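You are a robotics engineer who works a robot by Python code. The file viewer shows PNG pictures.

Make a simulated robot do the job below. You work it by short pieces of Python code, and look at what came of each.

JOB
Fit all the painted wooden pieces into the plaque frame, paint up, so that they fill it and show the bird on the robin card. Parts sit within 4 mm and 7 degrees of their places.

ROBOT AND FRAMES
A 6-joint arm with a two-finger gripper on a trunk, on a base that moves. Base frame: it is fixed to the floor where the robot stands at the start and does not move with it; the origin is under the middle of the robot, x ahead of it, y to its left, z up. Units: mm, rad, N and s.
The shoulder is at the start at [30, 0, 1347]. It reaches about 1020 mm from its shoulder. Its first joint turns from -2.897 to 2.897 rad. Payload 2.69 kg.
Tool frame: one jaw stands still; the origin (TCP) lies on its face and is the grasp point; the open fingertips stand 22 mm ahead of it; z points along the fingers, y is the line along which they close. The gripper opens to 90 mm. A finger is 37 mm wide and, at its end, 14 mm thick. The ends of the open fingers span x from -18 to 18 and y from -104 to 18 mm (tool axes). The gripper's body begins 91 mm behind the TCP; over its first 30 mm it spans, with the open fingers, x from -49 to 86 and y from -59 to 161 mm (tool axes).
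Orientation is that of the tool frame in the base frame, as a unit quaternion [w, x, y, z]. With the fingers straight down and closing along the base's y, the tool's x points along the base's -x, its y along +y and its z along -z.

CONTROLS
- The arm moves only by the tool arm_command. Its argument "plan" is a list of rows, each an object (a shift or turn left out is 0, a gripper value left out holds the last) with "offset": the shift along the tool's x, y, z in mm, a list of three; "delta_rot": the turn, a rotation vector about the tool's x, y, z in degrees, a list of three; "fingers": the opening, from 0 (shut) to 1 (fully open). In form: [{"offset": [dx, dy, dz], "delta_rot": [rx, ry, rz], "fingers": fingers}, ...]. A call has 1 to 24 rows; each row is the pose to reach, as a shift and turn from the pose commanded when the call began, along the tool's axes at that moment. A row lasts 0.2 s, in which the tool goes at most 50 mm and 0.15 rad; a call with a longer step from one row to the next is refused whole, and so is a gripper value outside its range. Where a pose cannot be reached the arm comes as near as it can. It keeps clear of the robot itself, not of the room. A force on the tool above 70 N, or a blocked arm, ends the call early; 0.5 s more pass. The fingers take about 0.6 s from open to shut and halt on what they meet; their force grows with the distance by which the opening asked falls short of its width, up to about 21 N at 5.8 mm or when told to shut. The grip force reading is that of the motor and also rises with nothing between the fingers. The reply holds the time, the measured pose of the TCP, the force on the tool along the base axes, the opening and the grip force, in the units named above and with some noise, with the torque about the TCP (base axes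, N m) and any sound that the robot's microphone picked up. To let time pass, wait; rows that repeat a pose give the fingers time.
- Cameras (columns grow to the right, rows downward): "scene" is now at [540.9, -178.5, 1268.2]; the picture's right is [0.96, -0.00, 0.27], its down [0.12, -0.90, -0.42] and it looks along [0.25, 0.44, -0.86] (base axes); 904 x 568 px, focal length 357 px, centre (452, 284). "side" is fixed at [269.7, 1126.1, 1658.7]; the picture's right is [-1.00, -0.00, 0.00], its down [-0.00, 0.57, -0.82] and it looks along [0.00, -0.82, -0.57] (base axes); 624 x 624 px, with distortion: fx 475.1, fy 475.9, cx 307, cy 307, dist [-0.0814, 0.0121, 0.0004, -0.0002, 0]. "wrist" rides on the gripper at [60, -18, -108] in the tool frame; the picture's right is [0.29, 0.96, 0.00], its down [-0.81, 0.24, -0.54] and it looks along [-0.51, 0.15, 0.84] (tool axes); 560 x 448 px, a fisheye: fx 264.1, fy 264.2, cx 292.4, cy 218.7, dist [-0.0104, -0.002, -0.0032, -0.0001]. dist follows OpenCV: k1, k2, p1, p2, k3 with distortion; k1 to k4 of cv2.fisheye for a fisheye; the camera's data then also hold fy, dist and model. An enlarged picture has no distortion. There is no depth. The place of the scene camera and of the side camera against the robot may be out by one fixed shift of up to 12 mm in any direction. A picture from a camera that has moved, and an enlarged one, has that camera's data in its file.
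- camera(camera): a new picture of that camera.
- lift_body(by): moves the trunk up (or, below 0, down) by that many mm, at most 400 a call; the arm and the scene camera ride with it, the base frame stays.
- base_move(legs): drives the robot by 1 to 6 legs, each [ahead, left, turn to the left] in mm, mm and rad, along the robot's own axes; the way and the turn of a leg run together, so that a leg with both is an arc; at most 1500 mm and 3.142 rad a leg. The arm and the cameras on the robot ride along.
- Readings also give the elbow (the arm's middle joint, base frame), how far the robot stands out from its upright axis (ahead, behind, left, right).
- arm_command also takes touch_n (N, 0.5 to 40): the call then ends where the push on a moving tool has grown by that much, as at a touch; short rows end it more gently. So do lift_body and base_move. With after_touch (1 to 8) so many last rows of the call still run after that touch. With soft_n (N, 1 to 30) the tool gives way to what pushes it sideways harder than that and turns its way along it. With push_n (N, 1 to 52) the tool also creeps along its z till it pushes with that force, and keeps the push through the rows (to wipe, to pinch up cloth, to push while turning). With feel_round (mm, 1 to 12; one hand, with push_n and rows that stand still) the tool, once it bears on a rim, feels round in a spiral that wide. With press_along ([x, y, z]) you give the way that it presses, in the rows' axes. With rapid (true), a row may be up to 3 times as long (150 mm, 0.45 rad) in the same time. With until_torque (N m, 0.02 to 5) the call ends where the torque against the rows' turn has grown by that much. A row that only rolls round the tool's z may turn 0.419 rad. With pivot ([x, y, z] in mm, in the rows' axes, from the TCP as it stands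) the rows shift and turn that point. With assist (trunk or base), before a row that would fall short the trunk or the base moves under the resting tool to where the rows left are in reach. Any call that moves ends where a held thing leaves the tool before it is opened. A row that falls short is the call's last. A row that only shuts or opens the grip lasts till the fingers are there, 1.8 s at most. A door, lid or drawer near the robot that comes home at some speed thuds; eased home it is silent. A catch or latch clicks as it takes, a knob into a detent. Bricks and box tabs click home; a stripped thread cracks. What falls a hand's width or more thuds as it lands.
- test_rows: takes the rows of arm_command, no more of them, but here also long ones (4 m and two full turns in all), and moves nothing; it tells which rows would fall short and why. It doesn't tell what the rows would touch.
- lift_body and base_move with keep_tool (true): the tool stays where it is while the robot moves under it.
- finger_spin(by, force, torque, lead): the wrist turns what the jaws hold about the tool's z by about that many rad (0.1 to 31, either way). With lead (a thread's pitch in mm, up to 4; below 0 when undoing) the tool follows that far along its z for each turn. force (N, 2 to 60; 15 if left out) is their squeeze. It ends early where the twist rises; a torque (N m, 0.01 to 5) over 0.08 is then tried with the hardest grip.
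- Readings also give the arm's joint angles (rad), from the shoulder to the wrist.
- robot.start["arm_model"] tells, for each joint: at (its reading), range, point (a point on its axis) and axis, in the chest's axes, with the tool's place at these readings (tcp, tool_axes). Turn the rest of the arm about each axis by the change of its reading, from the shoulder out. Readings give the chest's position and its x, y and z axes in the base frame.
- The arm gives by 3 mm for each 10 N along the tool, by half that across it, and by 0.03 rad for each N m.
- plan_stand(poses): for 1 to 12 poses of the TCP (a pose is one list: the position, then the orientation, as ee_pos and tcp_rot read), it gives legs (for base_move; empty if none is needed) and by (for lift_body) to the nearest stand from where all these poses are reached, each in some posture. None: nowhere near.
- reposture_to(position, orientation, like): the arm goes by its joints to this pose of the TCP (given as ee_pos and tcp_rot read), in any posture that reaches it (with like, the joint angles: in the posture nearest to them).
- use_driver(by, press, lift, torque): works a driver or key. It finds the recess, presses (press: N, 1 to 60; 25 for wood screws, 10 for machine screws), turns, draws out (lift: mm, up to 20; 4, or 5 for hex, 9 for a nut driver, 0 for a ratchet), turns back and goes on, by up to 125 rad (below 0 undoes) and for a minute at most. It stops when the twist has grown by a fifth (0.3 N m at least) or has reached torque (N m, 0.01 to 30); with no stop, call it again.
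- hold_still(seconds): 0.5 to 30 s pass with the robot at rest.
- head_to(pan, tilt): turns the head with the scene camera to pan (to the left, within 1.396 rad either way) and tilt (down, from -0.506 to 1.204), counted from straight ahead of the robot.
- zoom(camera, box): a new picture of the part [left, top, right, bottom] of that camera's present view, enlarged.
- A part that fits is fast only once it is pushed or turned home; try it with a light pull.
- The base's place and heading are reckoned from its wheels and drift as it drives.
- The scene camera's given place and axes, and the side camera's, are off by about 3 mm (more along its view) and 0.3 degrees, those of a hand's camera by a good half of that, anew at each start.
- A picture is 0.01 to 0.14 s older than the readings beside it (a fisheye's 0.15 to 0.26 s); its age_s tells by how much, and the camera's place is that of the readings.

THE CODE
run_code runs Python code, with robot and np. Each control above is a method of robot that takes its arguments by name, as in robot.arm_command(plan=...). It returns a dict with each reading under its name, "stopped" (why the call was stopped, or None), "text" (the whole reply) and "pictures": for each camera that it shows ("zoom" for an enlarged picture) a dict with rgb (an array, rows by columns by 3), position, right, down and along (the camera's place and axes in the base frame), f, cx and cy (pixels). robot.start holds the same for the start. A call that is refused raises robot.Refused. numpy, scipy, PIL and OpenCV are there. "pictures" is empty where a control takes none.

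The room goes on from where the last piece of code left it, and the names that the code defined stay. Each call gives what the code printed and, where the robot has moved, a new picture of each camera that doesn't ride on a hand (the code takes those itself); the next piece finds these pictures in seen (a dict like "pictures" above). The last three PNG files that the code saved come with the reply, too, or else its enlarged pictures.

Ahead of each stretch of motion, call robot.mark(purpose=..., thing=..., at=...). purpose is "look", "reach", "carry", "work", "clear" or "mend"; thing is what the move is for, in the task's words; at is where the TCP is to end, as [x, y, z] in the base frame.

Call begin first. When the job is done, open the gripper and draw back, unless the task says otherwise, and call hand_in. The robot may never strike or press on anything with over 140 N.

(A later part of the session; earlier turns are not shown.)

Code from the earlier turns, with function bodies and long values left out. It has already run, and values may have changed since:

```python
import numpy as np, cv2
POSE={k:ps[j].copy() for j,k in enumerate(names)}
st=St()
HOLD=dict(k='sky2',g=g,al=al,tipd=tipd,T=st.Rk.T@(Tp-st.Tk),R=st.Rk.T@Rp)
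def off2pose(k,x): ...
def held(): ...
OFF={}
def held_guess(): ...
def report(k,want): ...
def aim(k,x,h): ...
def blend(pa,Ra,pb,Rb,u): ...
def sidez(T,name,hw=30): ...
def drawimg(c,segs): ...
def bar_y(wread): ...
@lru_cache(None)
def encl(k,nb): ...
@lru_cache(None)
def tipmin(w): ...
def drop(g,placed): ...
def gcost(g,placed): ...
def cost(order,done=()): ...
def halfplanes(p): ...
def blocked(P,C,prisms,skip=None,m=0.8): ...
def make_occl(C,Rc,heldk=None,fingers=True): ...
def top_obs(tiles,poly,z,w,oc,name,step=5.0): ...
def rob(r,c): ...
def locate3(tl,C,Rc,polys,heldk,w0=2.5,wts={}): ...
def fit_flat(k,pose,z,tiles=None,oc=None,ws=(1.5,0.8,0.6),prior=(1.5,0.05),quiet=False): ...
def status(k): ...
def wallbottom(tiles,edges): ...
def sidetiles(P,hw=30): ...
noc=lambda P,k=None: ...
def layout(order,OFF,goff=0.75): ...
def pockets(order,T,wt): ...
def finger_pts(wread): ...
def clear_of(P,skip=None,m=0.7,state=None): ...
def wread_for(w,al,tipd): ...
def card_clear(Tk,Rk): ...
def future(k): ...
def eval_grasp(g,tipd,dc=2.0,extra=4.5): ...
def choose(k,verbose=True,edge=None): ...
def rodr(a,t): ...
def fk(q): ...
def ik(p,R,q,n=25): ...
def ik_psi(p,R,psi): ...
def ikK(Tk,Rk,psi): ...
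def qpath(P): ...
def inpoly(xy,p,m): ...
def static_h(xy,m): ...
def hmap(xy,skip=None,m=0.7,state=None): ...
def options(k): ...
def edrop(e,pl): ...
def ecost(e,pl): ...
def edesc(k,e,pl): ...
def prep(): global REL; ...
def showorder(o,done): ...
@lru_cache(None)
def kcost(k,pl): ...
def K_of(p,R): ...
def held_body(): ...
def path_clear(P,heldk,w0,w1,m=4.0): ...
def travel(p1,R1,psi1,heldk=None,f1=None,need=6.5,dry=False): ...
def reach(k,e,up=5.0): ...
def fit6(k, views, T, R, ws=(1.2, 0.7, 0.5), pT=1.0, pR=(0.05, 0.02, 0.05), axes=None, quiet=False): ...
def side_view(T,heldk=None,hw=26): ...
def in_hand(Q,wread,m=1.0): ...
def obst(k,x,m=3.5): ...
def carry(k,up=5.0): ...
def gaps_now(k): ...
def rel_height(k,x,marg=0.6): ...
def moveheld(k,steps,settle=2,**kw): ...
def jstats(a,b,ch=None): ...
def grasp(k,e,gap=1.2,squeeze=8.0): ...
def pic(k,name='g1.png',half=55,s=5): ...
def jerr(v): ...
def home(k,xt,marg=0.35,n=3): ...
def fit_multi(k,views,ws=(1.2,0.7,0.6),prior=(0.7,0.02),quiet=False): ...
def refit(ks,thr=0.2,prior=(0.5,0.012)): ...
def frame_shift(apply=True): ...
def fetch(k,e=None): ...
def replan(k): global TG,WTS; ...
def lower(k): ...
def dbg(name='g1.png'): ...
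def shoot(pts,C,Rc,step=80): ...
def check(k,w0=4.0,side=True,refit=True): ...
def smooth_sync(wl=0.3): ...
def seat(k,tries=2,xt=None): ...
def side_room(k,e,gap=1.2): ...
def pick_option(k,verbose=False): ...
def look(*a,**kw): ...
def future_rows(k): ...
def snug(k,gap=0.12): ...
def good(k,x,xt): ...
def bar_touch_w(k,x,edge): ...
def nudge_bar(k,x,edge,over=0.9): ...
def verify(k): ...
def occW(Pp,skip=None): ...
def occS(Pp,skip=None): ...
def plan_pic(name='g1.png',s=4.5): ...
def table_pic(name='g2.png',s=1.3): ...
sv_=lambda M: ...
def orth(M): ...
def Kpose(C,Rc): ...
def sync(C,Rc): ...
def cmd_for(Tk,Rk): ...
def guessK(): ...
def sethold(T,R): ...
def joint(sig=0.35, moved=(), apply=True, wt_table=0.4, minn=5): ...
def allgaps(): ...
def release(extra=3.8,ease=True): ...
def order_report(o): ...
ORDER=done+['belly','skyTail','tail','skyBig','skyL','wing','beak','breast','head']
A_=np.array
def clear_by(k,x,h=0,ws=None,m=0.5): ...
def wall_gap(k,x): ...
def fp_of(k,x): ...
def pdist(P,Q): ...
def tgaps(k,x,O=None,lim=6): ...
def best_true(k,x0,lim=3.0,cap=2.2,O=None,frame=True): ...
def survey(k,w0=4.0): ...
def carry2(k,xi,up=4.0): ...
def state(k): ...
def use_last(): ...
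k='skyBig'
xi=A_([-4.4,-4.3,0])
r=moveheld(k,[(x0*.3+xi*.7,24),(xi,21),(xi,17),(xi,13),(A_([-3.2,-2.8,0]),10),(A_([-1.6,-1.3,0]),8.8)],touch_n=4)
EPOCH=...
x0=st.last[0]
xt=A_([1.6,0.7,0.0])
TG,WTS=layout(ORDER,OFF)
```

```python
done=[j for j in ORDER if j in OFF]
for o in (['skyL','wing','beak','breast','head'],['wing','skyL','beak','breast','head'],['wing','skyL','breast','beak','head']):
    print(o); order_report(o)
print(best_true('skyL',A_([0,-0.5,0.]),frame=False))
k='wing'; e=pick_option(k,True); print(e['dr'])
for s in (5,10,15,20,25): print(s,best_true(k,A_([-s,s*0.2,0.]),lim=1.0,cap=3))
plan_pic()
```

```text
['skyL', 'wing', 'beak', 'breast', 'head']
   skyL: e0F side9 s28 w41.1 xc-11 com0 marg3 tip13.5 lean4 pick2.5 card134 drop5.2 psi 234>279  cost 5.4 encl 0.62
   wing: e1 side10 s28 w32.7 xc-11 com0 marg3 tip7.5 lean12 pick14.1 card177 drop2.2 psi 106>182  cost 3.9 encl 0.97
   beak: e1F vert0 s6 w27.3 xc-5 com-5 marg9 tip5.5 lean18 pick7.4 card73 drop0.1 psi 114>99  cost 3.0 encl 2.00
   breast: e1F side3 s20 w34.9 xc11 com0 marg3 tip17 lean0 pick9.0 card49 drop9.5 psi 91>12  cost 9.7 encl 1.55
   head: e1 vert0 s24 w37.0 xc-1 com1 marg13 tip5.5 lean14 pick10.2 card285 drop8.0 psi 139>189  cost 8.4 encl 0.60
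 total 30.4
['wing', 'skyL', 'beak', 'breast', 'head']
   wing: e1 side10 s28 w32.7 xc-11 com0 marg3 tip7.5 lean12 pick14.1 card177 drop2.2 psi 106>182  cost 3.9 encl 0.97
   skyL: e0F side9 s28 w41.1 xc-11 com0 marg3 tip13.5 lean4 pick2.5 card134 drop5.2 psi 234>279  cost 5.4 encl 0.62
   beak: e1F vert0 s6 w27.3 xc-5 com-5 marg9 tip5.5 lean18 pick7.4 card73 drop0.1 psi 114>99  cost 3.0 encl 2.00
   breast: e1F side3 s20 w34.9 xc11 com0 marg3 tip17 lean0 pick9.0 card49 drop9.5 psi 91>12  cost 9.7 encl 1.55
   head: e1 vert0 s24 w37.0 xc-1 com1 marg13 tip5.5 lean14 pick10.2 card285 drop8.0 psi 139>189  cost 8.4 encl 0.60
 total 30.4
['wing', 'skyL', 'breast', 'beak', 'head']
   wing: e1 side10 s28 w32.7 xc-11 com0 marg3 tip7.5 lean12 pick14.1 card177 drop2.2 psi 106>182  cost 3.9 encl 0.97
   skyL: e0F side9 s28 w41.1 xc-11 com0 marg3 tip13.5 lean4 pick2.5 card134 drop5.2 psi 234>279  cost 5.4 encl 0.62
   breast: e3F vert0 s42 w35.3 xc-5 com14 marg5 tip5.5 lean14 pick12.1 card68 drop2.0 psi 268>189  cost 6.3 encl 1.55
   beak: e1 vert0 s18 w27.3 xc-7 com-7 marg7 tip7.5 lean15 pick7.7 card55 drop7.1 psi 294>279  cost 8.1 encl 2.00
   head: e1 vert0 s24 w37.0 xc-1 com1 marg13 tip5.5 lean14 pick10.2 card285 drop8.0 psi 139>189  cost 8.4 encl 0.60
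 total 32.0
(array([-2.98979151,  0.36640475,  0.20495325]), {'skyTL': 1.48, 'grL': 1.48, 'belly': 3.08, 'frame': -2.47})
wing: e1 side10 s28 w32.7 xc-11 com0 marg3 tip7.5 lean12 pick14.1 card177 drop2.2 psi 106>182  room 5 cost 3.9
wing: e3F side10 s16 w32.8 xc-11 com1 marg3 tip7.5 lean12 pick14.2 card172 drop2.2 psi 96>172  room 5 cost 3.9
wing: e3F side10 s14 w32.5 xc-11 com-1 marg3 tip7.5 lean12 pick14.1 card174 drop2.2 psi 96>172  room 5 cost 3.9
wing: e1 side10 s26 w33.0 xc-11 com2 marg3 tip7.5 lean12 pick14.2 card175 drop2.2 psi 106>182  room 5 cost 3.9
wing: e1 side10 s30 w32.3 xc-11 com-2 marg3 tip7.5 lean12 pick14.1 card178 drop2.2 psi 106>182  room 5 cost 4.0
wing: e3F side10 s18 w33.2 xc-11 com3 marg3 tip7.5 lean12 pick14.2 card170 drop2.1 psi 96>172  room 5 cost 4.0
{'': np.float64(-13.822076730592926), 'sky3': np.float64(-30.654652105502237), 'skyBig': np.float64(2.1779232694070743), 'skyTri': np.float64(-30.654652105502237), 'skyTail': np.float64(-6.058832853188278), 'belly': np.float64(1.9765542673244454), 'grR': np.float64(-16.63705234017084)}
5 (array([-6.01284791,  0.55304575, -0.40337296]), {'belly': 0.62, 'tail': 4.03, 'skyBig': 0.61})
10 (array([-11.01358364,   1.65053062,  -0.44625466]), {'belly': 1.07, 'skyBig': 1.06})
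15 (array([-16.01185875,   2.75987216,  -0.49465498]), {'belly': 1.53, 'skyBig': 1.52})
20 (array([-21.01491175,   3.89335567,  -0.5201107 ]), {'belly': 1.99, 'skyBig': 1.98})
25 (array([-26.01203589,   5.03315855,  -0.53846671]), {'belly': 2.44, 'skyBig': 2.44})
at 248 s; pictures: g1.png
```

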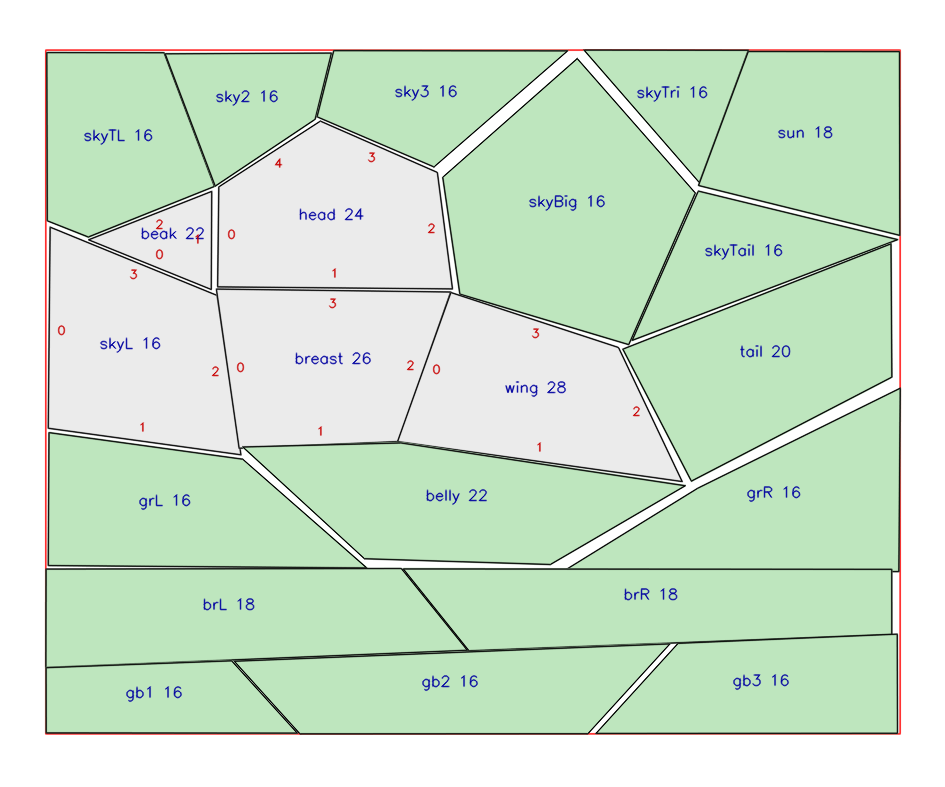

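```python
ORDER=done+['wing','skyL','beak','breast','head']; TG,WTS=layout(ORDER,OFF)
xi=A_([-24,4.9,-0.4]); print(tgaps(k,xi))
reach(k,e); survey(k); grasp(k,e); pic(k,'g1.png')
carry2(k,xi); st.last=check(k); joint(); state(k); pic(k,'g2.png')
```

```text
{'belly': 2.56, 'skyBig': 1.94}
travel rows 20 rapid False dpsi 146 zc+19 clear 7.7 card 142 q6min 0.71 lim 0.29
t 252.0 p [537.4, 471.9, 927.8] psi 106.14 tilt [-3.68 11.33] w 36.9 ff 0.1 F [0.1, 0.1, 0.5] stop None
look: off guess [ 1.56 -3.08 -0.23] [-0.75  0.31 -0.21] n 52 med 0.03 sd [0.07 0.06 0.12] nom [5.4 3.  7.2]  
  flat wing d [-0.02 -0.02] -0.13deg sd [0.03 0.02] 0.06 {0: (8, 0.01), 1: (15, 0.01), 2: (7, 0.02), 3: (9, -0.02)}
t 254.7 p [535.7, 477.9, 908.3] psi 106.11 tilt [-3.22 12.2 ] w 32.6 ff 13.6 F [0.3, -0.4, -0.7] stop None
  expected w 32.0
look: off guess [ 3.58 -1.78  0.49] [ 1.28  0.41 -0.54] n 5 med 0.11 sd [4.53 5.15 4.65] nom [10.7 -0.4  8.9]  BAD
  K err [-2.93 -2.54 -1.06] dz 0.49
  flat wing d [0.15 0.93] 0.58deg sd [0.47 0.07] 0.14 {1: (4, -0.0), 3: (9, 0.01)}
  fit6 wing d [-1.88 -0.58 -1.07] [1.1 0.6 0.3] sd [0.06 0.05 0.18] [0.2 0.3 0.1] {'w1': (4, 0.05), 'w2': (7, 0.0), 'w3': (9, 0.02), 'wb2': (7, 0.01), 'wb3': (3, 0.07), 's2': (4, -0.08)}
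  in K [[-19.2, -31.8, 4.3], [-25.8, 1.6, 13.1], [38.0, 0.9, 12.3], [19.4, -25.5, 5.5]]
 insert at [-24.    4.9  -0.4] hover 26.0
travel rows 13 rapid False dpsi 76 zc+35 clear 7.8 card 178 q6min 0.96 lim 0.80
t 257.8 p [539.6, 133.8, 940.9] psi 180.63 tilt [-14.22  -0.32] w 32.6 ff 13.6 F [1.2, 0.4, -0.1] stop None
look: off guess [-1.11  3.32 -1.06] [-0.58 -0.59  0.67] n 274 med 0.07 sd [0.03 0.02 0.02] nom [5.8 6.8 6.6] {'sun': (17, 0.31), 'skyL': (9, 0.57), 'grR': (13, 0.29), 'brL': (5, 0.21)} 
  fit6 wing d [-0.05 -0.2  -0.76] [ 0.1 -0.2 -0.2] sd [0.04 0.03 0.08] [0.2 0.1 0.1] {'w0': (8, -0.01), 'w1': (4, -0.0), 'w2': (7, 0.08), 'w3': (9, 0.01), 'wb2': (7, -0.09), 'wb3': (3, -0.01), 's0': (7, 0.05), 's1': (1, -0.18), 's2': (1, 0.22), 's3': (9, 0.21)}
 held wing off [-27.23   4.96   0.03] final [-1.76 -0.65 -0.64] bottom 25.5..26.1 tilt [-0.7  0.3] finger 21.3 [('skyBig', 2.84), ('skyBig', 3.0), ('tail', 21.4), ('tail', 20.98), ('belly', 2.15), ('belly', 4.19)]
joint med 0.025 hand [ 0.35  0.18 -0.05] frame [0.22 0.08] -0.11deg
    skyTL [-0.44  0.15  0.08] -> [-0.28  0.28  0.06] sd [0.13 0.14 0.22] n 6 med 0.03
    skyTri [1.2 0.7 0. ] -> [ 1.31  0.52 -0.01] sd [0.13 0.06 0.1 ] n 16 med 0.03
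    sun [ 0.5   0.4  -0.05] -> [ 0.45  0.06 -0.08] sd [0.12 0.06 0.09] n 22 med 0.03
    skyTail [ 0.7  -0.2   0.07] -> [0.69 0.06 0.11] sd [0.12 0.11 0.11] n 15 med 0.01
    grR [ 0.62 -2.31 -0.17] -> [ 0.34 -2.04 -0.02] sd [0.09 0.11 0.13] n 12 med 0.01
    brR [-1.06 -1.25 -0.05] -> [-0.86 -1.26 -0.  ] sd [0.1  0.06 0.03] n 44 med 0.04
    gb2 [-0.86 -0.69 -0.02] -> [-1.38 -0.62 -0.04] sd [0.14 0.05 0.07] n 19 med 0.02
 held wing off [-27.3    5.02   0.03] final [-1.76 -0.65 -0.64] bottom 25.4..26.0 tilt [-0.6  0.4] finger 21.2 [('skyBig', 2.82), ('skyBig', 3.06), ('tail', 21.55), ('tail', 21.14), ('belly', 2.19), ('belly', 4.11)]
   true {'belly': 2.21, 'skyBig': 2.79} fingers {}
at 258 s; pictures: scene, side, g1.png, g2.png
```

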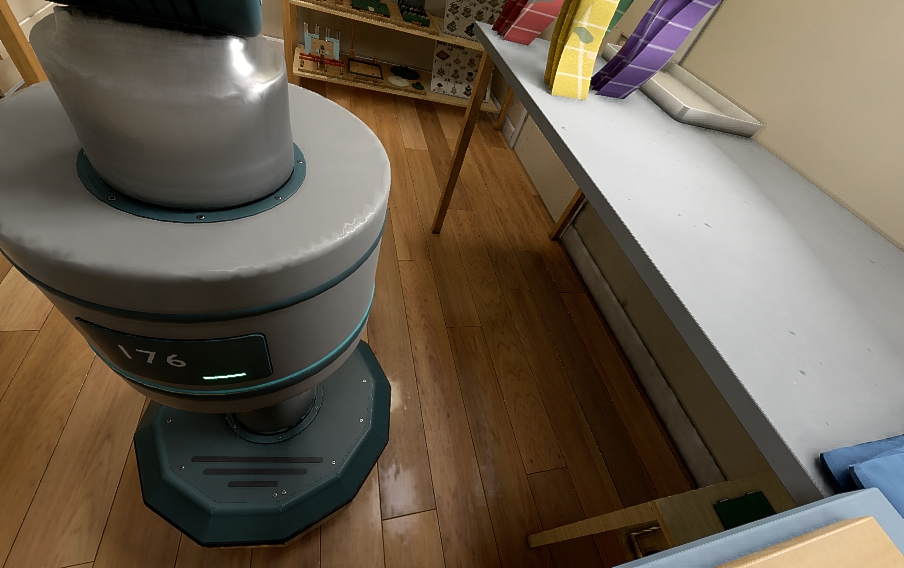

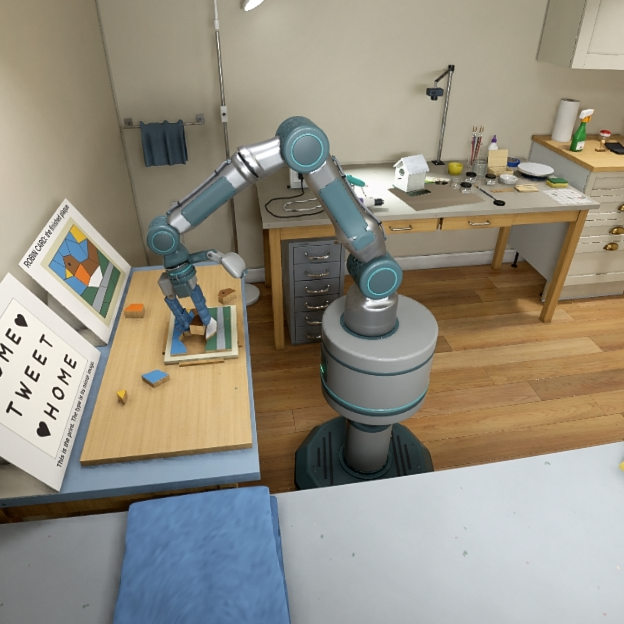

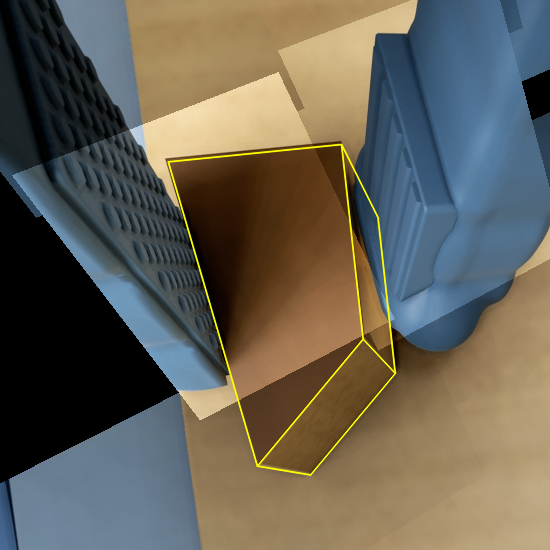

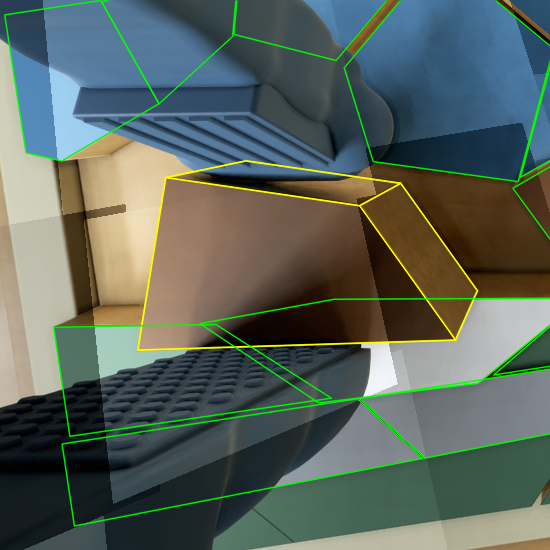

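```python
T,R=held(); T,R,inf=fit6(k,[(st.tl,st.oc,True),side_view(T,k)],T,R,pT=1.0,pR=(0.03,0.02,0.02)); sethold(T,R); HOLD['0']=(HOLD['T'],HOLD['R']); state(k)
for x in ((-26,5.2,-0.2),(-15,2.7,-0.2),(-5,1.2,0),(0,1.2,0),(1.2,-2.2,0)): print(x,tgaps(k,A_(x,float)),clear_by(k,x,0))
print({j:OFF[j].round(2).tolist() for j in ('belly','skyBig','tail','grR','grL','brL','brR')})
```

```text
fit6 wing d [ 0.06  0.01 -0.12] [-0.3  0.  -0.2] sd [0.04 0.03 0.08] [0.2 0.2 0.1] {'w0': (8, -0.01), 'w1': (4, -0.0), 'w2': (7, 0.04), 'w3': (9, 0.02), 'wb2': (7, -0.07), 'wb3': (4, 0.11), 's0': (7, -0.04), 's1': (1, 0.1), 's2': (1, 0.17), 's3': (9, 0.0)}
 held wing off [-27.25   4.86   0.13] final [-1.76 -0.65 -0.64] bottom 25.6..26.0 tilt [-0.3  0.4] finger 21.2 [('skyBig', 3.05), ('skyBig', 3.16), ('tail', 21.48), ('tail', 21.18), ('belly', 1.94), ('belly', 4.07)]
   true {'belly': 2.05, 'skyBig': 2.92} fingers {}
(-26, 5.2, -0.2) {'belly': 2.56, 'skyBig': 2.27} {'Fbelly': -1.6, 'Bsky333': 2.1, 'BskyBig33': -3.8, 'Bsky337': 1.7, 'BskyBig37': -4.9}
(-15, 2.7, -0.2) {'belly': 1.46, 'skyBig': 1.38} {'Fbelly': -2.7, 'Bsky333': 2.2, 'BskyBig33': -3.8, 'Bsky337': 1.8, 'BskyBig37': -4.9}
(-5, 1.2, 0) {'belly': 1.05, 'skyTail': 5.65, 'tail': 2.92, 'skyBig': -0.05} {'Fbelly': -2.7, 'BskyBig33': -3.8, 'BskyBig37': -4.9}
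(0, 1.2, 0) {'grR': 3.9, 'belly': 1.67, 'skyTail': 1.18, 'tail': -1.55, 'skyBig': -1.51} {'Fbelly': -1.6, 'BskyBig33': -3.8, 'BskyBig37': -4.9}
(1.2, -2.2, 0) {'grR': 0.32, 'belly': -1.51, 'skyTail': 2.93, 'tail': -1.07, 'skyBig': 1.4} {'Fbelly': -2.7, 'BskyTail33': 2.2, 'BskyBig33': -3.8, 'BskyTail37': 1.2, 'BskyBig37': -4.9}
{'belly': [-1.25, -0.1, -0.87], 'skyBig': [0.48, -1.02, 0.22], 'tail': [-1.07, -0.94, 0.41], 'grR': [0.34, -2.04, -0.02], 'grL': [-0.12, -1.27, -0.23], 'brL': [-0.63, -1.22, -0.0], 'brR': [-0.86, -1.26, -0.0]}
at 258 s; pictures: 3761_zoom.png
```

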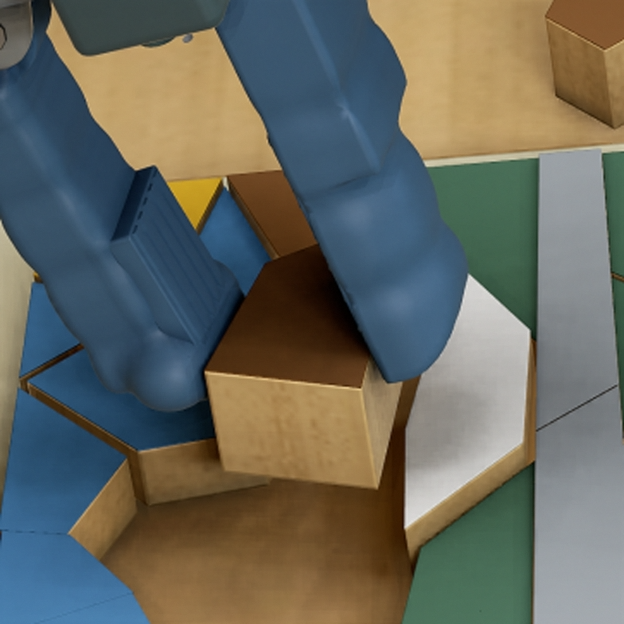

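```python
x0=st.last[0]; xi=A_([-26.5,5.4,-0.1])
steps=[(x0*.3+xi*.7,24),(xi,20),(xi,15),(xi+[0.5,-0.1,0],10.5),(A_([-23,4.6,-0.1]),7.5),(A_([-18,3.6,0]),6.4),(A_([-13,2.7,0]),6.2),(A_([-8,2.0,0]),6.2),(A_([-4.5,1.7,0]),6.0),(A_([-2.0,1.6,0]),6.0)]
r=moveheld(k,steps,touch_n=5)
if r['stopped']: EPOCH+=1
st.last=check(k,w0=2.5,refit=True); joint(moved=['skyBig','tail','belly']); use_last(); state(k); pic(k,'g2.png',65,4.5)
```

```text
t 260.4 p [541.0, 108.9, 920.5] psi 180.20 tilt [-14.4    0.22] w 32.6 ff 13.5 F [-0.1, -0.5, -0.7] stop None
look: off guess [-0.51  0.41 -0.62] [-0.07 -0.25 -0.34] n 253 med 0.04 sd [0.02 0.01 0.01] nom [5.2 5.  7.9] {'tail': (32, 0.24)} 
  fit6 wing d [-0.14 -0.04 -0.06] [0.4 0.5 0. ] sd [0.04 0.03 0.08] [0.3 0.1 0.1] {'w0': (8, -0.03), 'w1': (4, -0.04), 'w2': (7, -0.04), 'w3': (9, 0.01), 's0': (7, -0.08), 's1': (1, -0.1), 's2': (1, -0.04), 's3': (9, 0.08)}
 held wing off [-2.19  1.53 -0.18] final [-1.76 -0.65 -0.64] bottom 5.0..5.8 tilt [-0.7  0.6] finger 0.7 [('skyBig', -1.33), ('skyBig', -0.81), ('tail', 0.9), ('tail', 0.25), ('belly', 1.89), ('belly', 3.36)]
joint med 0.030 hand [ 0.14 -0.79  0.2 ] frame [0. 0.] 0.00deg
    skyBig [ 0.48 -1.02  0.22] -> [ 1.64 -0.12 -0.05] sd [0.06 0.09 0.11] n 16 med 0.02
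    skyTri [ 1.31  0.52 -0.01] -> [1.96 0.56 0.03] sd [0.1  0.07 0.1 ] n 16 med 0.03
    sun [ 0.45  0.06 -0.08] -> [ 1.19  0.06 -0.08] sd [0.06 0.06 0.07] n 33 med 0.03
    skyTail [0.69 0.06 0.11] -> [1.35 0.01 0.15] sd [0.07 0.09 0.13] n 12 med 0.03
    tail [-1.07 -0.94  0.41] -> [-0.53 -0.75  0.48] sd [0.07 0.07 0.05] n 39 med 0.03
    belly [-1.25 -0.1  -0.87] -> [-0.78 -0.21 -0.97] sd [0.92 0.29 0.22] n 8 med 0.01
    grR [ 0.34 -2.04 -0.02] -> [ 1.07 -2.08 -0.01] sd [0.06 0.07 0.04] n 23 med 0.01
    brR [-0.86 -1.26 -0.  ] -> [-0.13 -1.31  0.02] sd [0.11 0.05 0.03] n 41 med 0.04
    gb2 [-1.38 -0.62 -0.04] -> [-0.95 -0.75 -0.02] sd [0.14 0.07 0.1 ] n 14 med 0.02
    gb3 [ 0.18 -0.68  0.03] -> [ 0.79 -0.71  0.08] sd [0.08 0.06 0.06] n 22 med 0.01
 held wing off [-1.49  1.56 -0.18] final [-1.76 -0.65 -0.64] bottom 5.3..6.0 tilt [-0.7  0.5] finger 0.9 [('skyBig', -0.21), ('skyBig', -0.04), ('tail', 0.86), ('tail', 0.14), ('belly', 2.0), ('belly', 3.67)]
   true {'grR': 5.21, 'belly': 1.99, 'skyTail': 2.93, 'tail': 0.17, 'skyBig': -0.19} fingers {'BskyBig33': 1.5, 'BskyBig37': 0.4}
at 260 s; pictures: scene, side, g2.png
```

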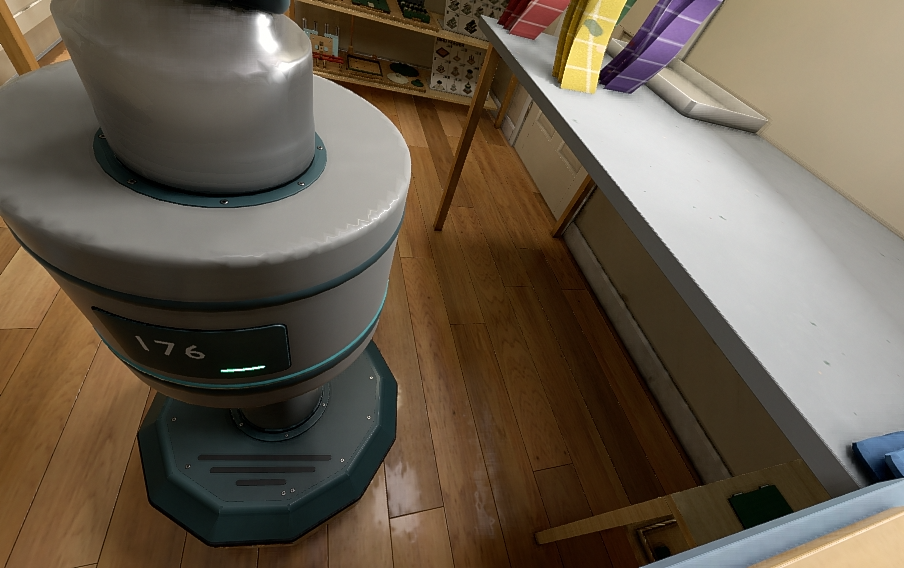

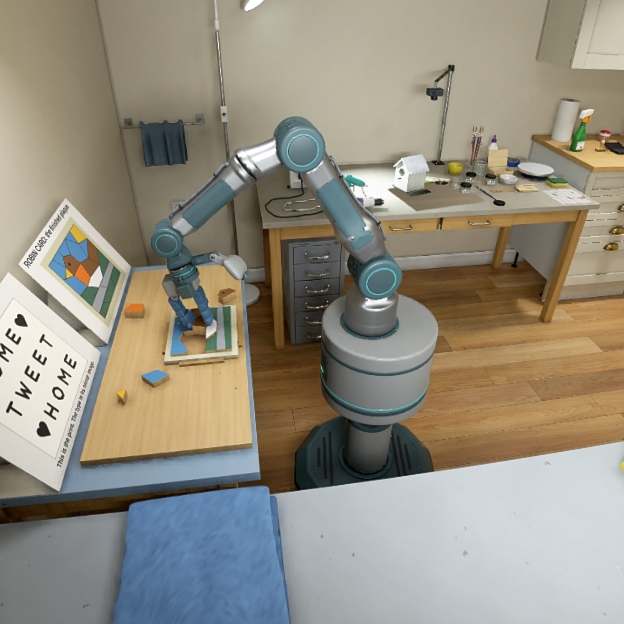

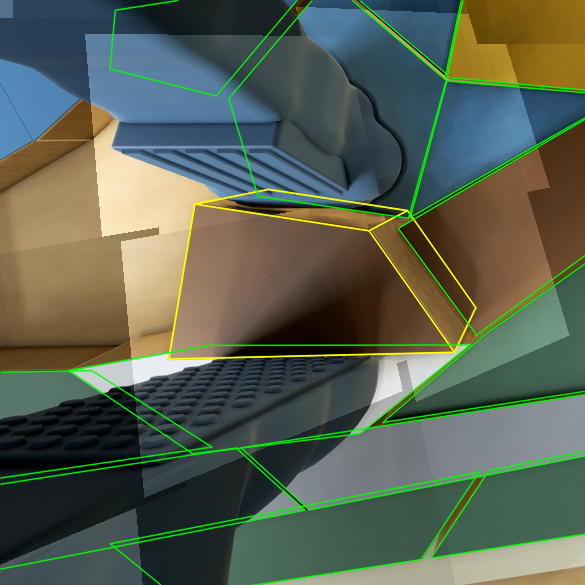

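```python
s=open('libW.py').read()
s=s.replace("            return np.concatenate(a)\n","""            On=dict(Oc); On.update({j:Oc[j]+x[9+3*i:12+3*i] for i,j in enumerate(ks)})
            a.append(np.minimum(GA@np.concatenate([On[j] for j in Oc])+Gb,0)/0.08)
            return np.concatenate(a)
""").replace("        def polys(x):\n","""        ixs={j:3*i for i,j in enumerate(Oc)}; GA=[];Gb=[]
        for a_,c_,q_,n_,gv in CON:
            if a_ in Oc and (c_ in Oc or c_=='frame'):
                row=np.zeros(3*len(Oc)); row[ixs[a_]:ixs[a_]+3]=-jrow(a_,q_,n_)
                if c_!='frame': row[ixs[c_]:ixs[c_]+3]=jrow(c_,q_,n_)
                GA.append(row); Gb.append(gv+0.05)
        GA,Gb=np.array(GA),np.array(Gb)
        def polys(x):
""")
open('libW.py','w').write(s); exec(s)
joint(moved=['skyBig','tail']); use_last(); state(k)
for j in ('fin','fout'):
    if j in st.jG: I=st.jG[j][0]; r_=st.jres[j]; print(j,{int(e_):(int((I==e_).sum()),round(float(np.median(r_[I==e_])),2)) for e_ in sorted(set(I))})
print({j:OFF[j].round(2).tolist() for j in OFF})
```

```text
joint med 0.040 hand [-0.06  0.24 -0.06] frame [-0. -0.] 0.00deg
    skyTL [-0.23  0.32  0.03] -> [-0.28  0.16  0.05] sd [0.08 0.09 0.12] n 18 med 0.04
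    skyBig [ 1.64 -0.12 -0.05] -> [ 1.37 -0.15 -0.01] sd [0.06 0.09 0.11] n 16 med 0.02
    skyTri [1.96 0.56 0.03] -> [1.63 0.62 0.08] sd [0.08 0.07 0.1 ] n 16 med 0.07
    sun [ 1.19  0.06 -0.08] -> [ 0.82  0.11 -0.05] sd [0.04 0.06 0.05] n 33 med 0.06
    skyTail [1.35 0.01 0.15] -> [ 1.09 -0.06  0.15] sd [0.08 0.11 0.12] n 14 med 0.04
    tail [-0.53 -0.75  0.48] -> [-0.75 -0.7   0.52] sd [0.07 0.07 0.05] n 39 med 0.03
    grR [ 1.07 -2.08 -0.01] -> [ 0.89 -2.    0.03] sd [0.04 0.06 0.03] n 23 med 0.03
 held wing off [-1.71  1.52 -0.14] final [-1.76 -0.65 -0.64] bottom 5.2..5.9 tilt [-0.6  0.5] finger 0.8 [('skyBig', -0.2), ('skyBig', -0.04), ('tail', 0.88), ('tail', 0.16), ('belly', 1.91), ('belly', 3.53)]
   true {'grR': 5.17, 'belly': 1.9, 'skyTail': 2.87, 'tail': 0.17, 'skyBig': -0.18} fingers {'BskyBig33': 1.4, 'BskyBig37': 0.3}
fin {3: (5, 0.03)}
fout {0: (20, 0.09), 1: (22, -0.24), 2: (14, 0.07), 3: (16, -0.03)}
{'sky2': [-0.85, 0.01, 0.1], 'gb3': [0.74, -0.7, 0.09], 'skyTL': [-0.28, 0.16, 0.05], 'gb1': [-0.65, -0.55, 0.04], 'gb2': [-1.03, -0.77, -0.01], 'brL': [-0.63, -1.22, -0.0], 'brR': [-0.22, -1.32, 0.04], 'grR': [0.89, -2.0, 0.03], 'skyTri': [1.63, 0.62, 0.08], 'sun': [0.82, 0.11, -0.05], 'sky3': [-1.07, 0.61, 0.01], 'grL': [0.04, -1.49, -0.18], 'belly': [-0.81, -0.19, -0.9], 'skyTail': [1.09, -0.06, 0.15], 'tail': [-0.75, -0.7, 0.52], 'skyBig': [1.37, -0.15, -0.01]}
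at 260 s; pictures: none, as the robot has not moved
```

```python
x0=st.last[0]; xt=A_([0.9,-2.1,0.0])
r=moveheld(k,[(x0*.65+xt*.35,5.7),(x0*.25+xt*.75,5.6),(xt,5.5)],touch_n=5)
if r['stopped']: EPOCH+=1
for j,x in (('belly',(-0.6,-1.4,-0.2)),('tail',(0.0,-0.8,0.3))): OFF[j]=A_(x,float); POSE[j]=off2pose(j,OFF[j])
st.last=check(k,w0=2.0,refit=False); joint(moved=['tail','belly']); use_last(); state(k); pic(k,'g2.png',65,4.5)
```

```text
t 261.6 p [537.6, 104.8, 920.6] psi 180.76 tilt [-14.87   0.64] w 32.6 ff 13.9 F [0.7, 0.3, 0.2] stop None
look: off guess [-0.54 -0.5   0.58] [ 0.01 -0.3   0.19] n 245 med 0.07 sd [0.02 0.02 0.01] nom [5.3 5.  9. ] {'tail': (26, 0.22), 'grL': (7, 0.62)} 
 held wing off [ 1.3 -2.5  0.1] final [-1.76 -0.65 -0.64] bottom 6.1..6.2 tilt [-0.3 -0. ] finger 1.0 [('skyBig', 2.96), ('skyBig', 2.81), ('tail', 0.25), ('tail', 0.03), ('belly', -0.45), ('belly', 0.19)]
joint med 0.033 hand [ 0.08  0.17 -0.02] frame [-0. -0.] -0.00deg
    tail [ 0.  -0.8  0.3] -> [-0.42 -0.67  0.23] sd [0.08 0.07 0.06] n 32 med 0.04
    belly [-0.6 -1.4 -0.2] -> [-1.03 -1.94 -0.07] sd [0.2  0.05 0.06] n 8 med 0.02
    grL [ 0.04 -1.49 -0.18] -> [-0.33 -1.92 -0.  ] sd [0.11 0.05 0.04] n 12 med 0.03
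    gb3 [ 0.74 -0.7   0.09] -> [ 0.5  -0.68  0.04] sd [0.09 0.05 0.06] n 22 med 0.01
 held wing off [ 1.17 -2.43  0.08] final [-1.76 -0.65 -0.64] bottom 6.0..6.2 tilt [-0.2  0. ] finger 1.0 [('skyBig', 2.97), ('skyBig', 2.74), ('tail', 0.01), ('tail', -0.15), ('belly', 0.27), ('belly', 0.58)]
   true {'grR': 0.37, 'belly': 0.28, 'skyTail': 3.11, 'tail': -0.14, 'skyBig': 2.74} fingers {'BskyBig33': 1.9, 'BskyBig37': 0.8}
at 262 s; pictures: scene, side, g2.png
```

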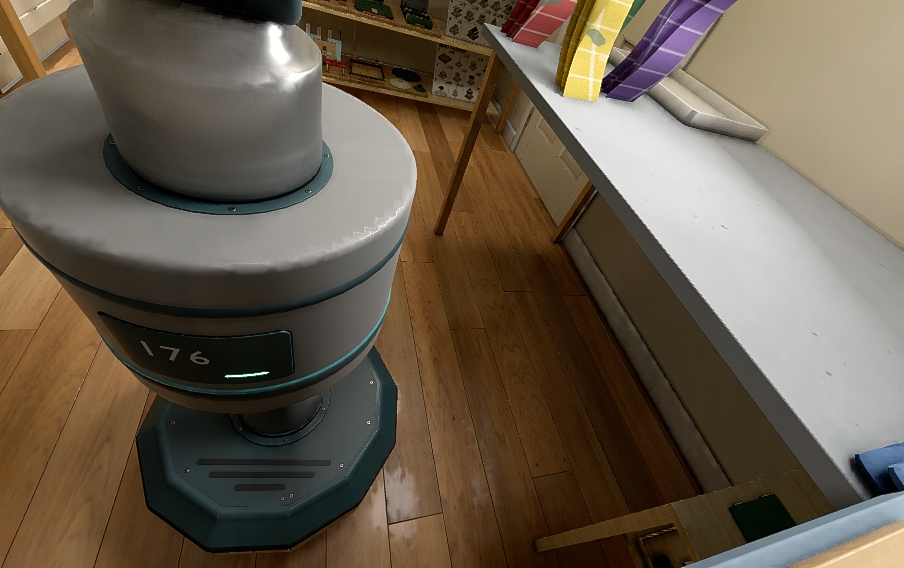

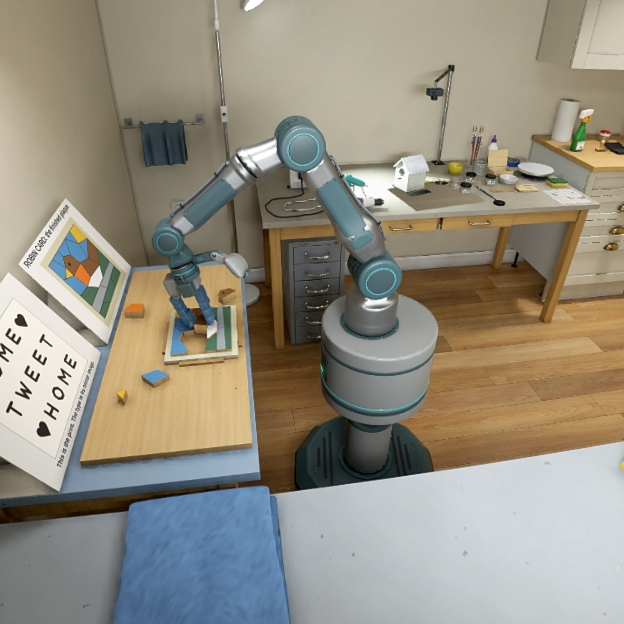

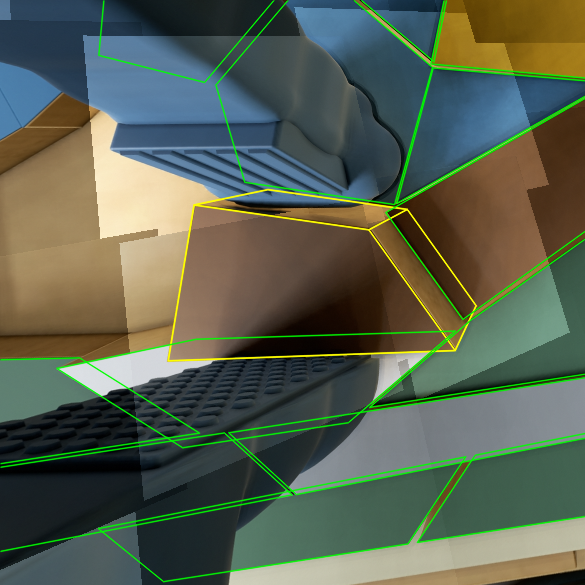

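```python
print(release(4.0)); pic(k,'g3.png',65,4.5); print(tgaps(k,OFF[k]))
TG,WTS=layout(ORDER,OFF); print(pockets(ORDER,TG,WTS),{j:TG[j].round(1).tolist() for j in ORDER if j not in OFF})
k='skyL'; e=pick_option(k,True); print(e['dr']); print(best_true(k,A_([0,-0.5,0.]),frame=False)); print(best_true(k,A_([0,-0.5,0.])))
```

```text
t 263.0 p [537.2, 104.7, 920.9] psi 180.76 tilt [-14.87   0.64] w 36.3 ff 0.1 F [0.3, 0.1, 0.0] stop None
look: off guess [-0.42 -0.08  0.26] [-0.06  0.07 -0.  ] n 246 med 0.04 sd [0.02 0.02 0.01] nom [5.5 5.2 9. ]  
  fit wing d [0.46 0.27] 0.03deg sd [0.02 0.03] 0.06 {'w0': (8, -0.24), 'w1': (15, -0.05), 'w2': (7, -0.1), 'w3': (9, -0.03)}
joint med 0.041 hand [ 0.02 -0.04  0.03] frame [-0.  0.] -0.00deg
    skyBig [ 1.31 -0.13 -0.1 ] -> [ 1.6   0.73 -0.05] sd [0.06 0.07 0.1 ] n 18 med 0.03
    tail [-0.42 -0.67  0.23] -> [-0.23 -0.62  0.18] sd [0.07 0.07 0.05] n 32 med 0.06
  placed wing off [ 1.   -1.93  0.1 ] target [-1.76 -0.65 -0.64] gaps [('skyBig', 3.43), ('skyBig', 3.23), ('tail', 0.08), ('tail', -0.01), ('belly', 0.71), ('belly', 1.07)]
  shift on release [-0.16  0.5   0.02]
  lie: dz -0.03 tilt [-0.3  0.6] med 0.02 n 58
True
{'grR': 0.92, 'belly': 0.71, 'skyTail': 2.64, 'tail': -0.0, 'skyBig': 3.24}
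{'skyL': np.float64(1.5), 'head': np.float64(1.42)} {'skyL': [0.7, -1.2, 0.0], 'beak': [-0.9, -0.2, 0.0], 'breast': [1.0, -1.6, 0.0], 'head': [0.1, -0.8, 0.0]}
skyL: e0F side9 s28 w41.1 xc-11 com0 marg3 tip13.5 lean4 pick2.5 card134 drop5.2 psi 234>279  room 5 cost 5.4
skyL: e0F side9 s26 w40.8 xc-11 com-2 marg3 tip13.5 lean4 pick2.5 card133 drop5.3 psi 234>279  room 5 cost 5.5
skyL: e0F side9 s30 w41.4 xc-11 com2 marg3 tip13.5 lean4 pick2.5 card136 drop5.2 psi 234>279  room 5 cost 5.5
skyL: e0F side9 s28 w41.1 xc-11 com0 marg3 tip11.5 lean6 pick3.1 card132 drop5.4 psi 234>279  room 5 cost 5.6
skyL: e0F side9 s24 w40.5 xc-11 com-4 marg3 tip13.5 lean4 pick2.5 card132 drop5.3 psi 234>279  room 5 cost 5.6
skyL: e0F side9 s26 w40.8 xc-11 com-2 marg3 tip11.5 lean6 pick3.1 card130 drop5.4 psi 234>279  room 5 cost 5.7
{'': np.float64(5.241894340384761), 'head': np.float64(22.01692086777348), 'breast': np.float64(24.01692086777348)}
(array([-2.81158566, -0.08684287,  0.20937641]), {'skyTL': 2.02, 'grL': 2.02, 'belly': 3.7, 'frame': -2.29})
(array([ 1.22625222, -0.97967512,  0.37306156]), {'skyTL': 1.49, 'grL': 1.54, 'belly': 1.65, 'frame': 1.6})
at 263 s; pictures: scene, side, g3.png
```

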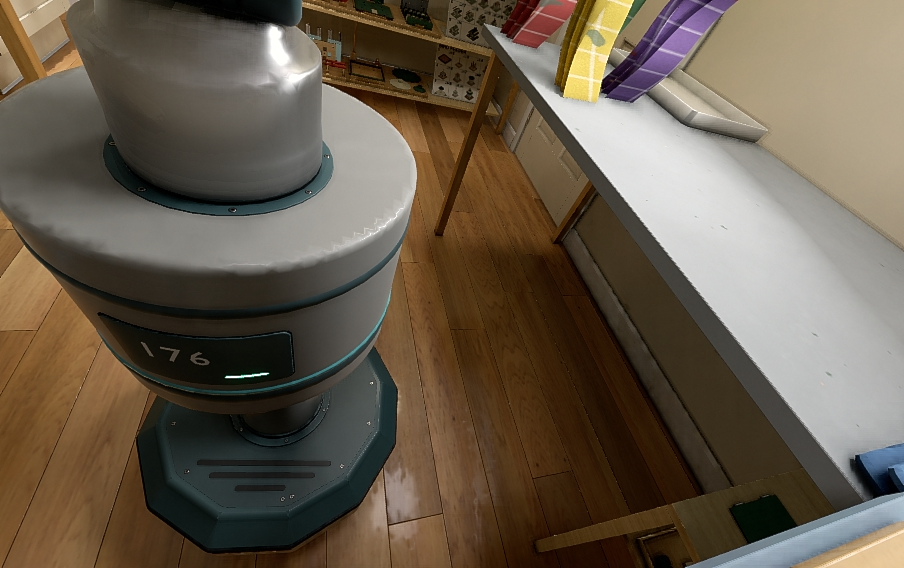

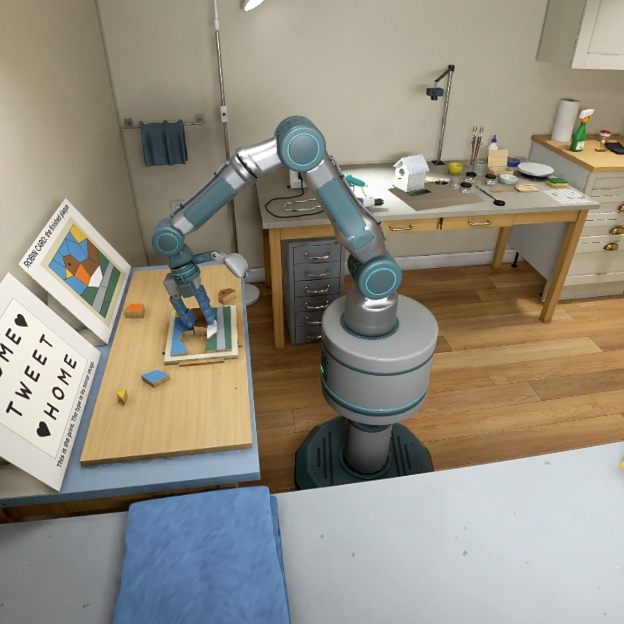

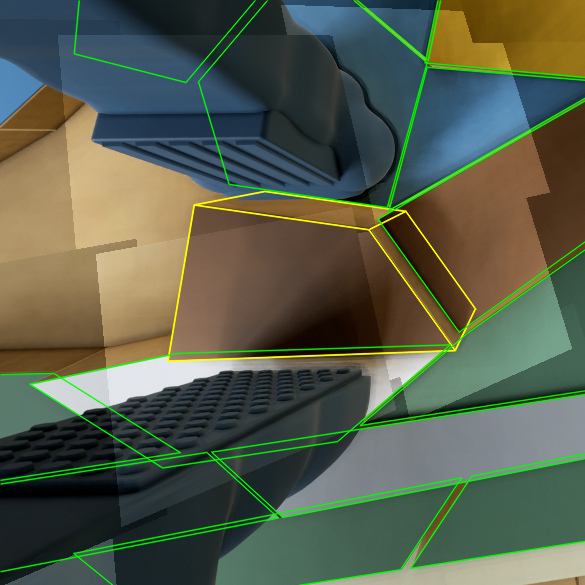

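```python
xi=A_([-0.3,-0.7,0.25]); print(tgaps(k,xi))
reach(k,e); survey(k); grasp(k,e); pic(k,'g1.png')
carry2(k,xi,up=3.0); st.last=check(k); joint(); state(k); pic(k,'g2.png')
```

```text
{'skyTL': 1.7, 'grL': 1.69, 'belly': 1.92, 'frame': 0.18}
travel rows 10 rapid False dpsi 53 zc+20 clear 12.6 card 144 q6min 1.11 lim 0.75
t 265.5 p [615.6, 284.0, 911.5] psi 233.50 tilt [-2.38 -2.83] w 45.0 ff 0.0 F [-0.2, -0.2, 0.3] stop None
look: off guess [-1.46  1.9   1.37] [0.22 0.02 0.22] n 366 med 0.10 sd [0.02 0.01 0.03] nom [3.  5.9 7.6] {'sky2': (17, 0.22), 'brL': (33, 0.2)} 
  flat skyL d [-0.05 -0.04] 0.07deg sd [0.03 0.02] 0.07 {0: (10, -0.09), 1: (10, 0.02), 2: (6, -0.05), 3: (9, 0.04)}
t 268.0 p [616.4, 278.0, 892.7] psi 233.50 tilt [-2.49 -2.8 ] w 40.7 ff 10.1 F [-0.2, -0.1, -0.6] stop None
  expected w 41.0
look: off guess [ 1.8  -1.39 -1.02] [-0.15  0.29  0.15] n 308 med 0.11 sd [0.02 0.02 0.02] nom [4.4 5.7 7.4] {'gb1': (13, 0.28)} 
  K err [ 2.28 -0.02  1.02] dz -1.02
  flat skyL d [-0.71  0.42] -0.99deg sd [0.03 0.02] 0.08 {0: (10, 0.05), 1: (10, 0.02), 2: (3, 0.19), 3: (9, 0.01)}
  fit6 skyL d [ 0.23  0.04 -0.52] [-0.5  0.5 -0.1] sd [0.03 0.03 0.07] [0.2 0.1 0.1] {'w0': (10, 0.02), 'w1': (10, 0.0), 'w2': (3, 0.01), 'w3': (9, 0.01), 'wb3': (9, -0.01), 's1': (9, 0.02), 's2': (4, 0.03), 's3': (5, -0.03)}
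  in K [[26.9, -39.0, 2.5], [-17.7, -39.8, 2.9], [-24.0, 2.8, 5.6], [11.4, -2.1, 4.9]]
 insert at [-0.3  -0.7   0.25] hover 25.0
travel rows 9 rapid False dpsi 45 zc+34 clear 12.7 card 136 q6min 0.92 lim 0.11
t 270.2 p [548.9, 178.8, 920.8] psi 279.78 tilt [-0.04 -3.57] w 40.5 ff 10.1 F [-0.6, -0.3, 0.2] stop None
look: off guess [-2.25  2.46 -0.28] [ 0.19 -0.2  -0.62] n 311 med 0.10 sd [0.02 0.02 0.02] nom [1.7 4.1 8.9]  
  fit6 skyL d [ 0.14  0.02 -0.03] [ 0.1 -0.5  0.2] sd [0.04 0.02 0.08] [0.2 0.1 0.1] {'w0': (10, 0.02), 'w1': (10, 0.02), 'w2': (3, 0.02), 'w3': (9, 0.04), 'wb3': (9, 0.02), 's1': (8, 0.08)}
 held skyL off [-3.14 -2.24 -0.15] final [ 0.74 -1.2   0.03] bottom 24.7..24.9 tilt [ 0.3 -0.2] finger 18.7 [('skyTL', 3.85), ('skyTL', 3.93), ('grL', 0.03), ('grL', -0.2), ('frame', -2.28), ('frame', -2.53)]
joint med 0.052 hand [-0.07  0.1  -0.02] frame [0. 0.] -0.00deg
    sky2 [-0.85  0.01  0.1 ] -> [-0.77 -0.17  0.12] sd [0.06 0.05 0.09] n 23 med 0.02
    sky3 [-1.07  0.61  0.01] -> [-0.91  0.61 -0.06] sd [0.08 0.04 0.07] n 28 med 0.06
    skyBig [ 1.6   0.73 -0.05] -> [ 1.34  0.62 -0.12] sd [0.05 0.05 0.07] n 40 med 0.06
    skyTri [ 1.73  0.59 -0.  ] -> [1.47 0.67 0.02] sd [0.07 0.05 0.1 ] n 22 med 0.05
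    skyTail [ 1.   -0.02  0.21] -> [ 0.85 -0.06  0.07] sd [0.08 0.06 0.07] n 26 med 0.05
    wing [ 1.   -1.93  0.1 ] -> [ 0.62 -1.99  0.15] sd [0.08 0.06 0.06] n 25 med 0.03
    brR [-0.24 -1.31  0.02] -> [-0.7  -1.33 -0.02] sd [0.16 0.05 0.04] n 17 med 0.06
 held skyL off [-3.24 -2.31 -0.15] final [ 0.74 -1.2   0.03] bottom 24.7..24.9 tilt [ 0.3 -0.1] finger 19.0 [('skyTL', 3.8), ('skyTL', 3.88), ('grL', -0.05), ('grL', -0.28), ('frame', -2.38), ('frame', -2.64)]
   true {'skyTL': 3.81, 'grL': -0.28, 'belly': 3.44, 'frame': -2.64} fingers {}
at 270 s; pictures: scene, side, g1.png, g2.png
```

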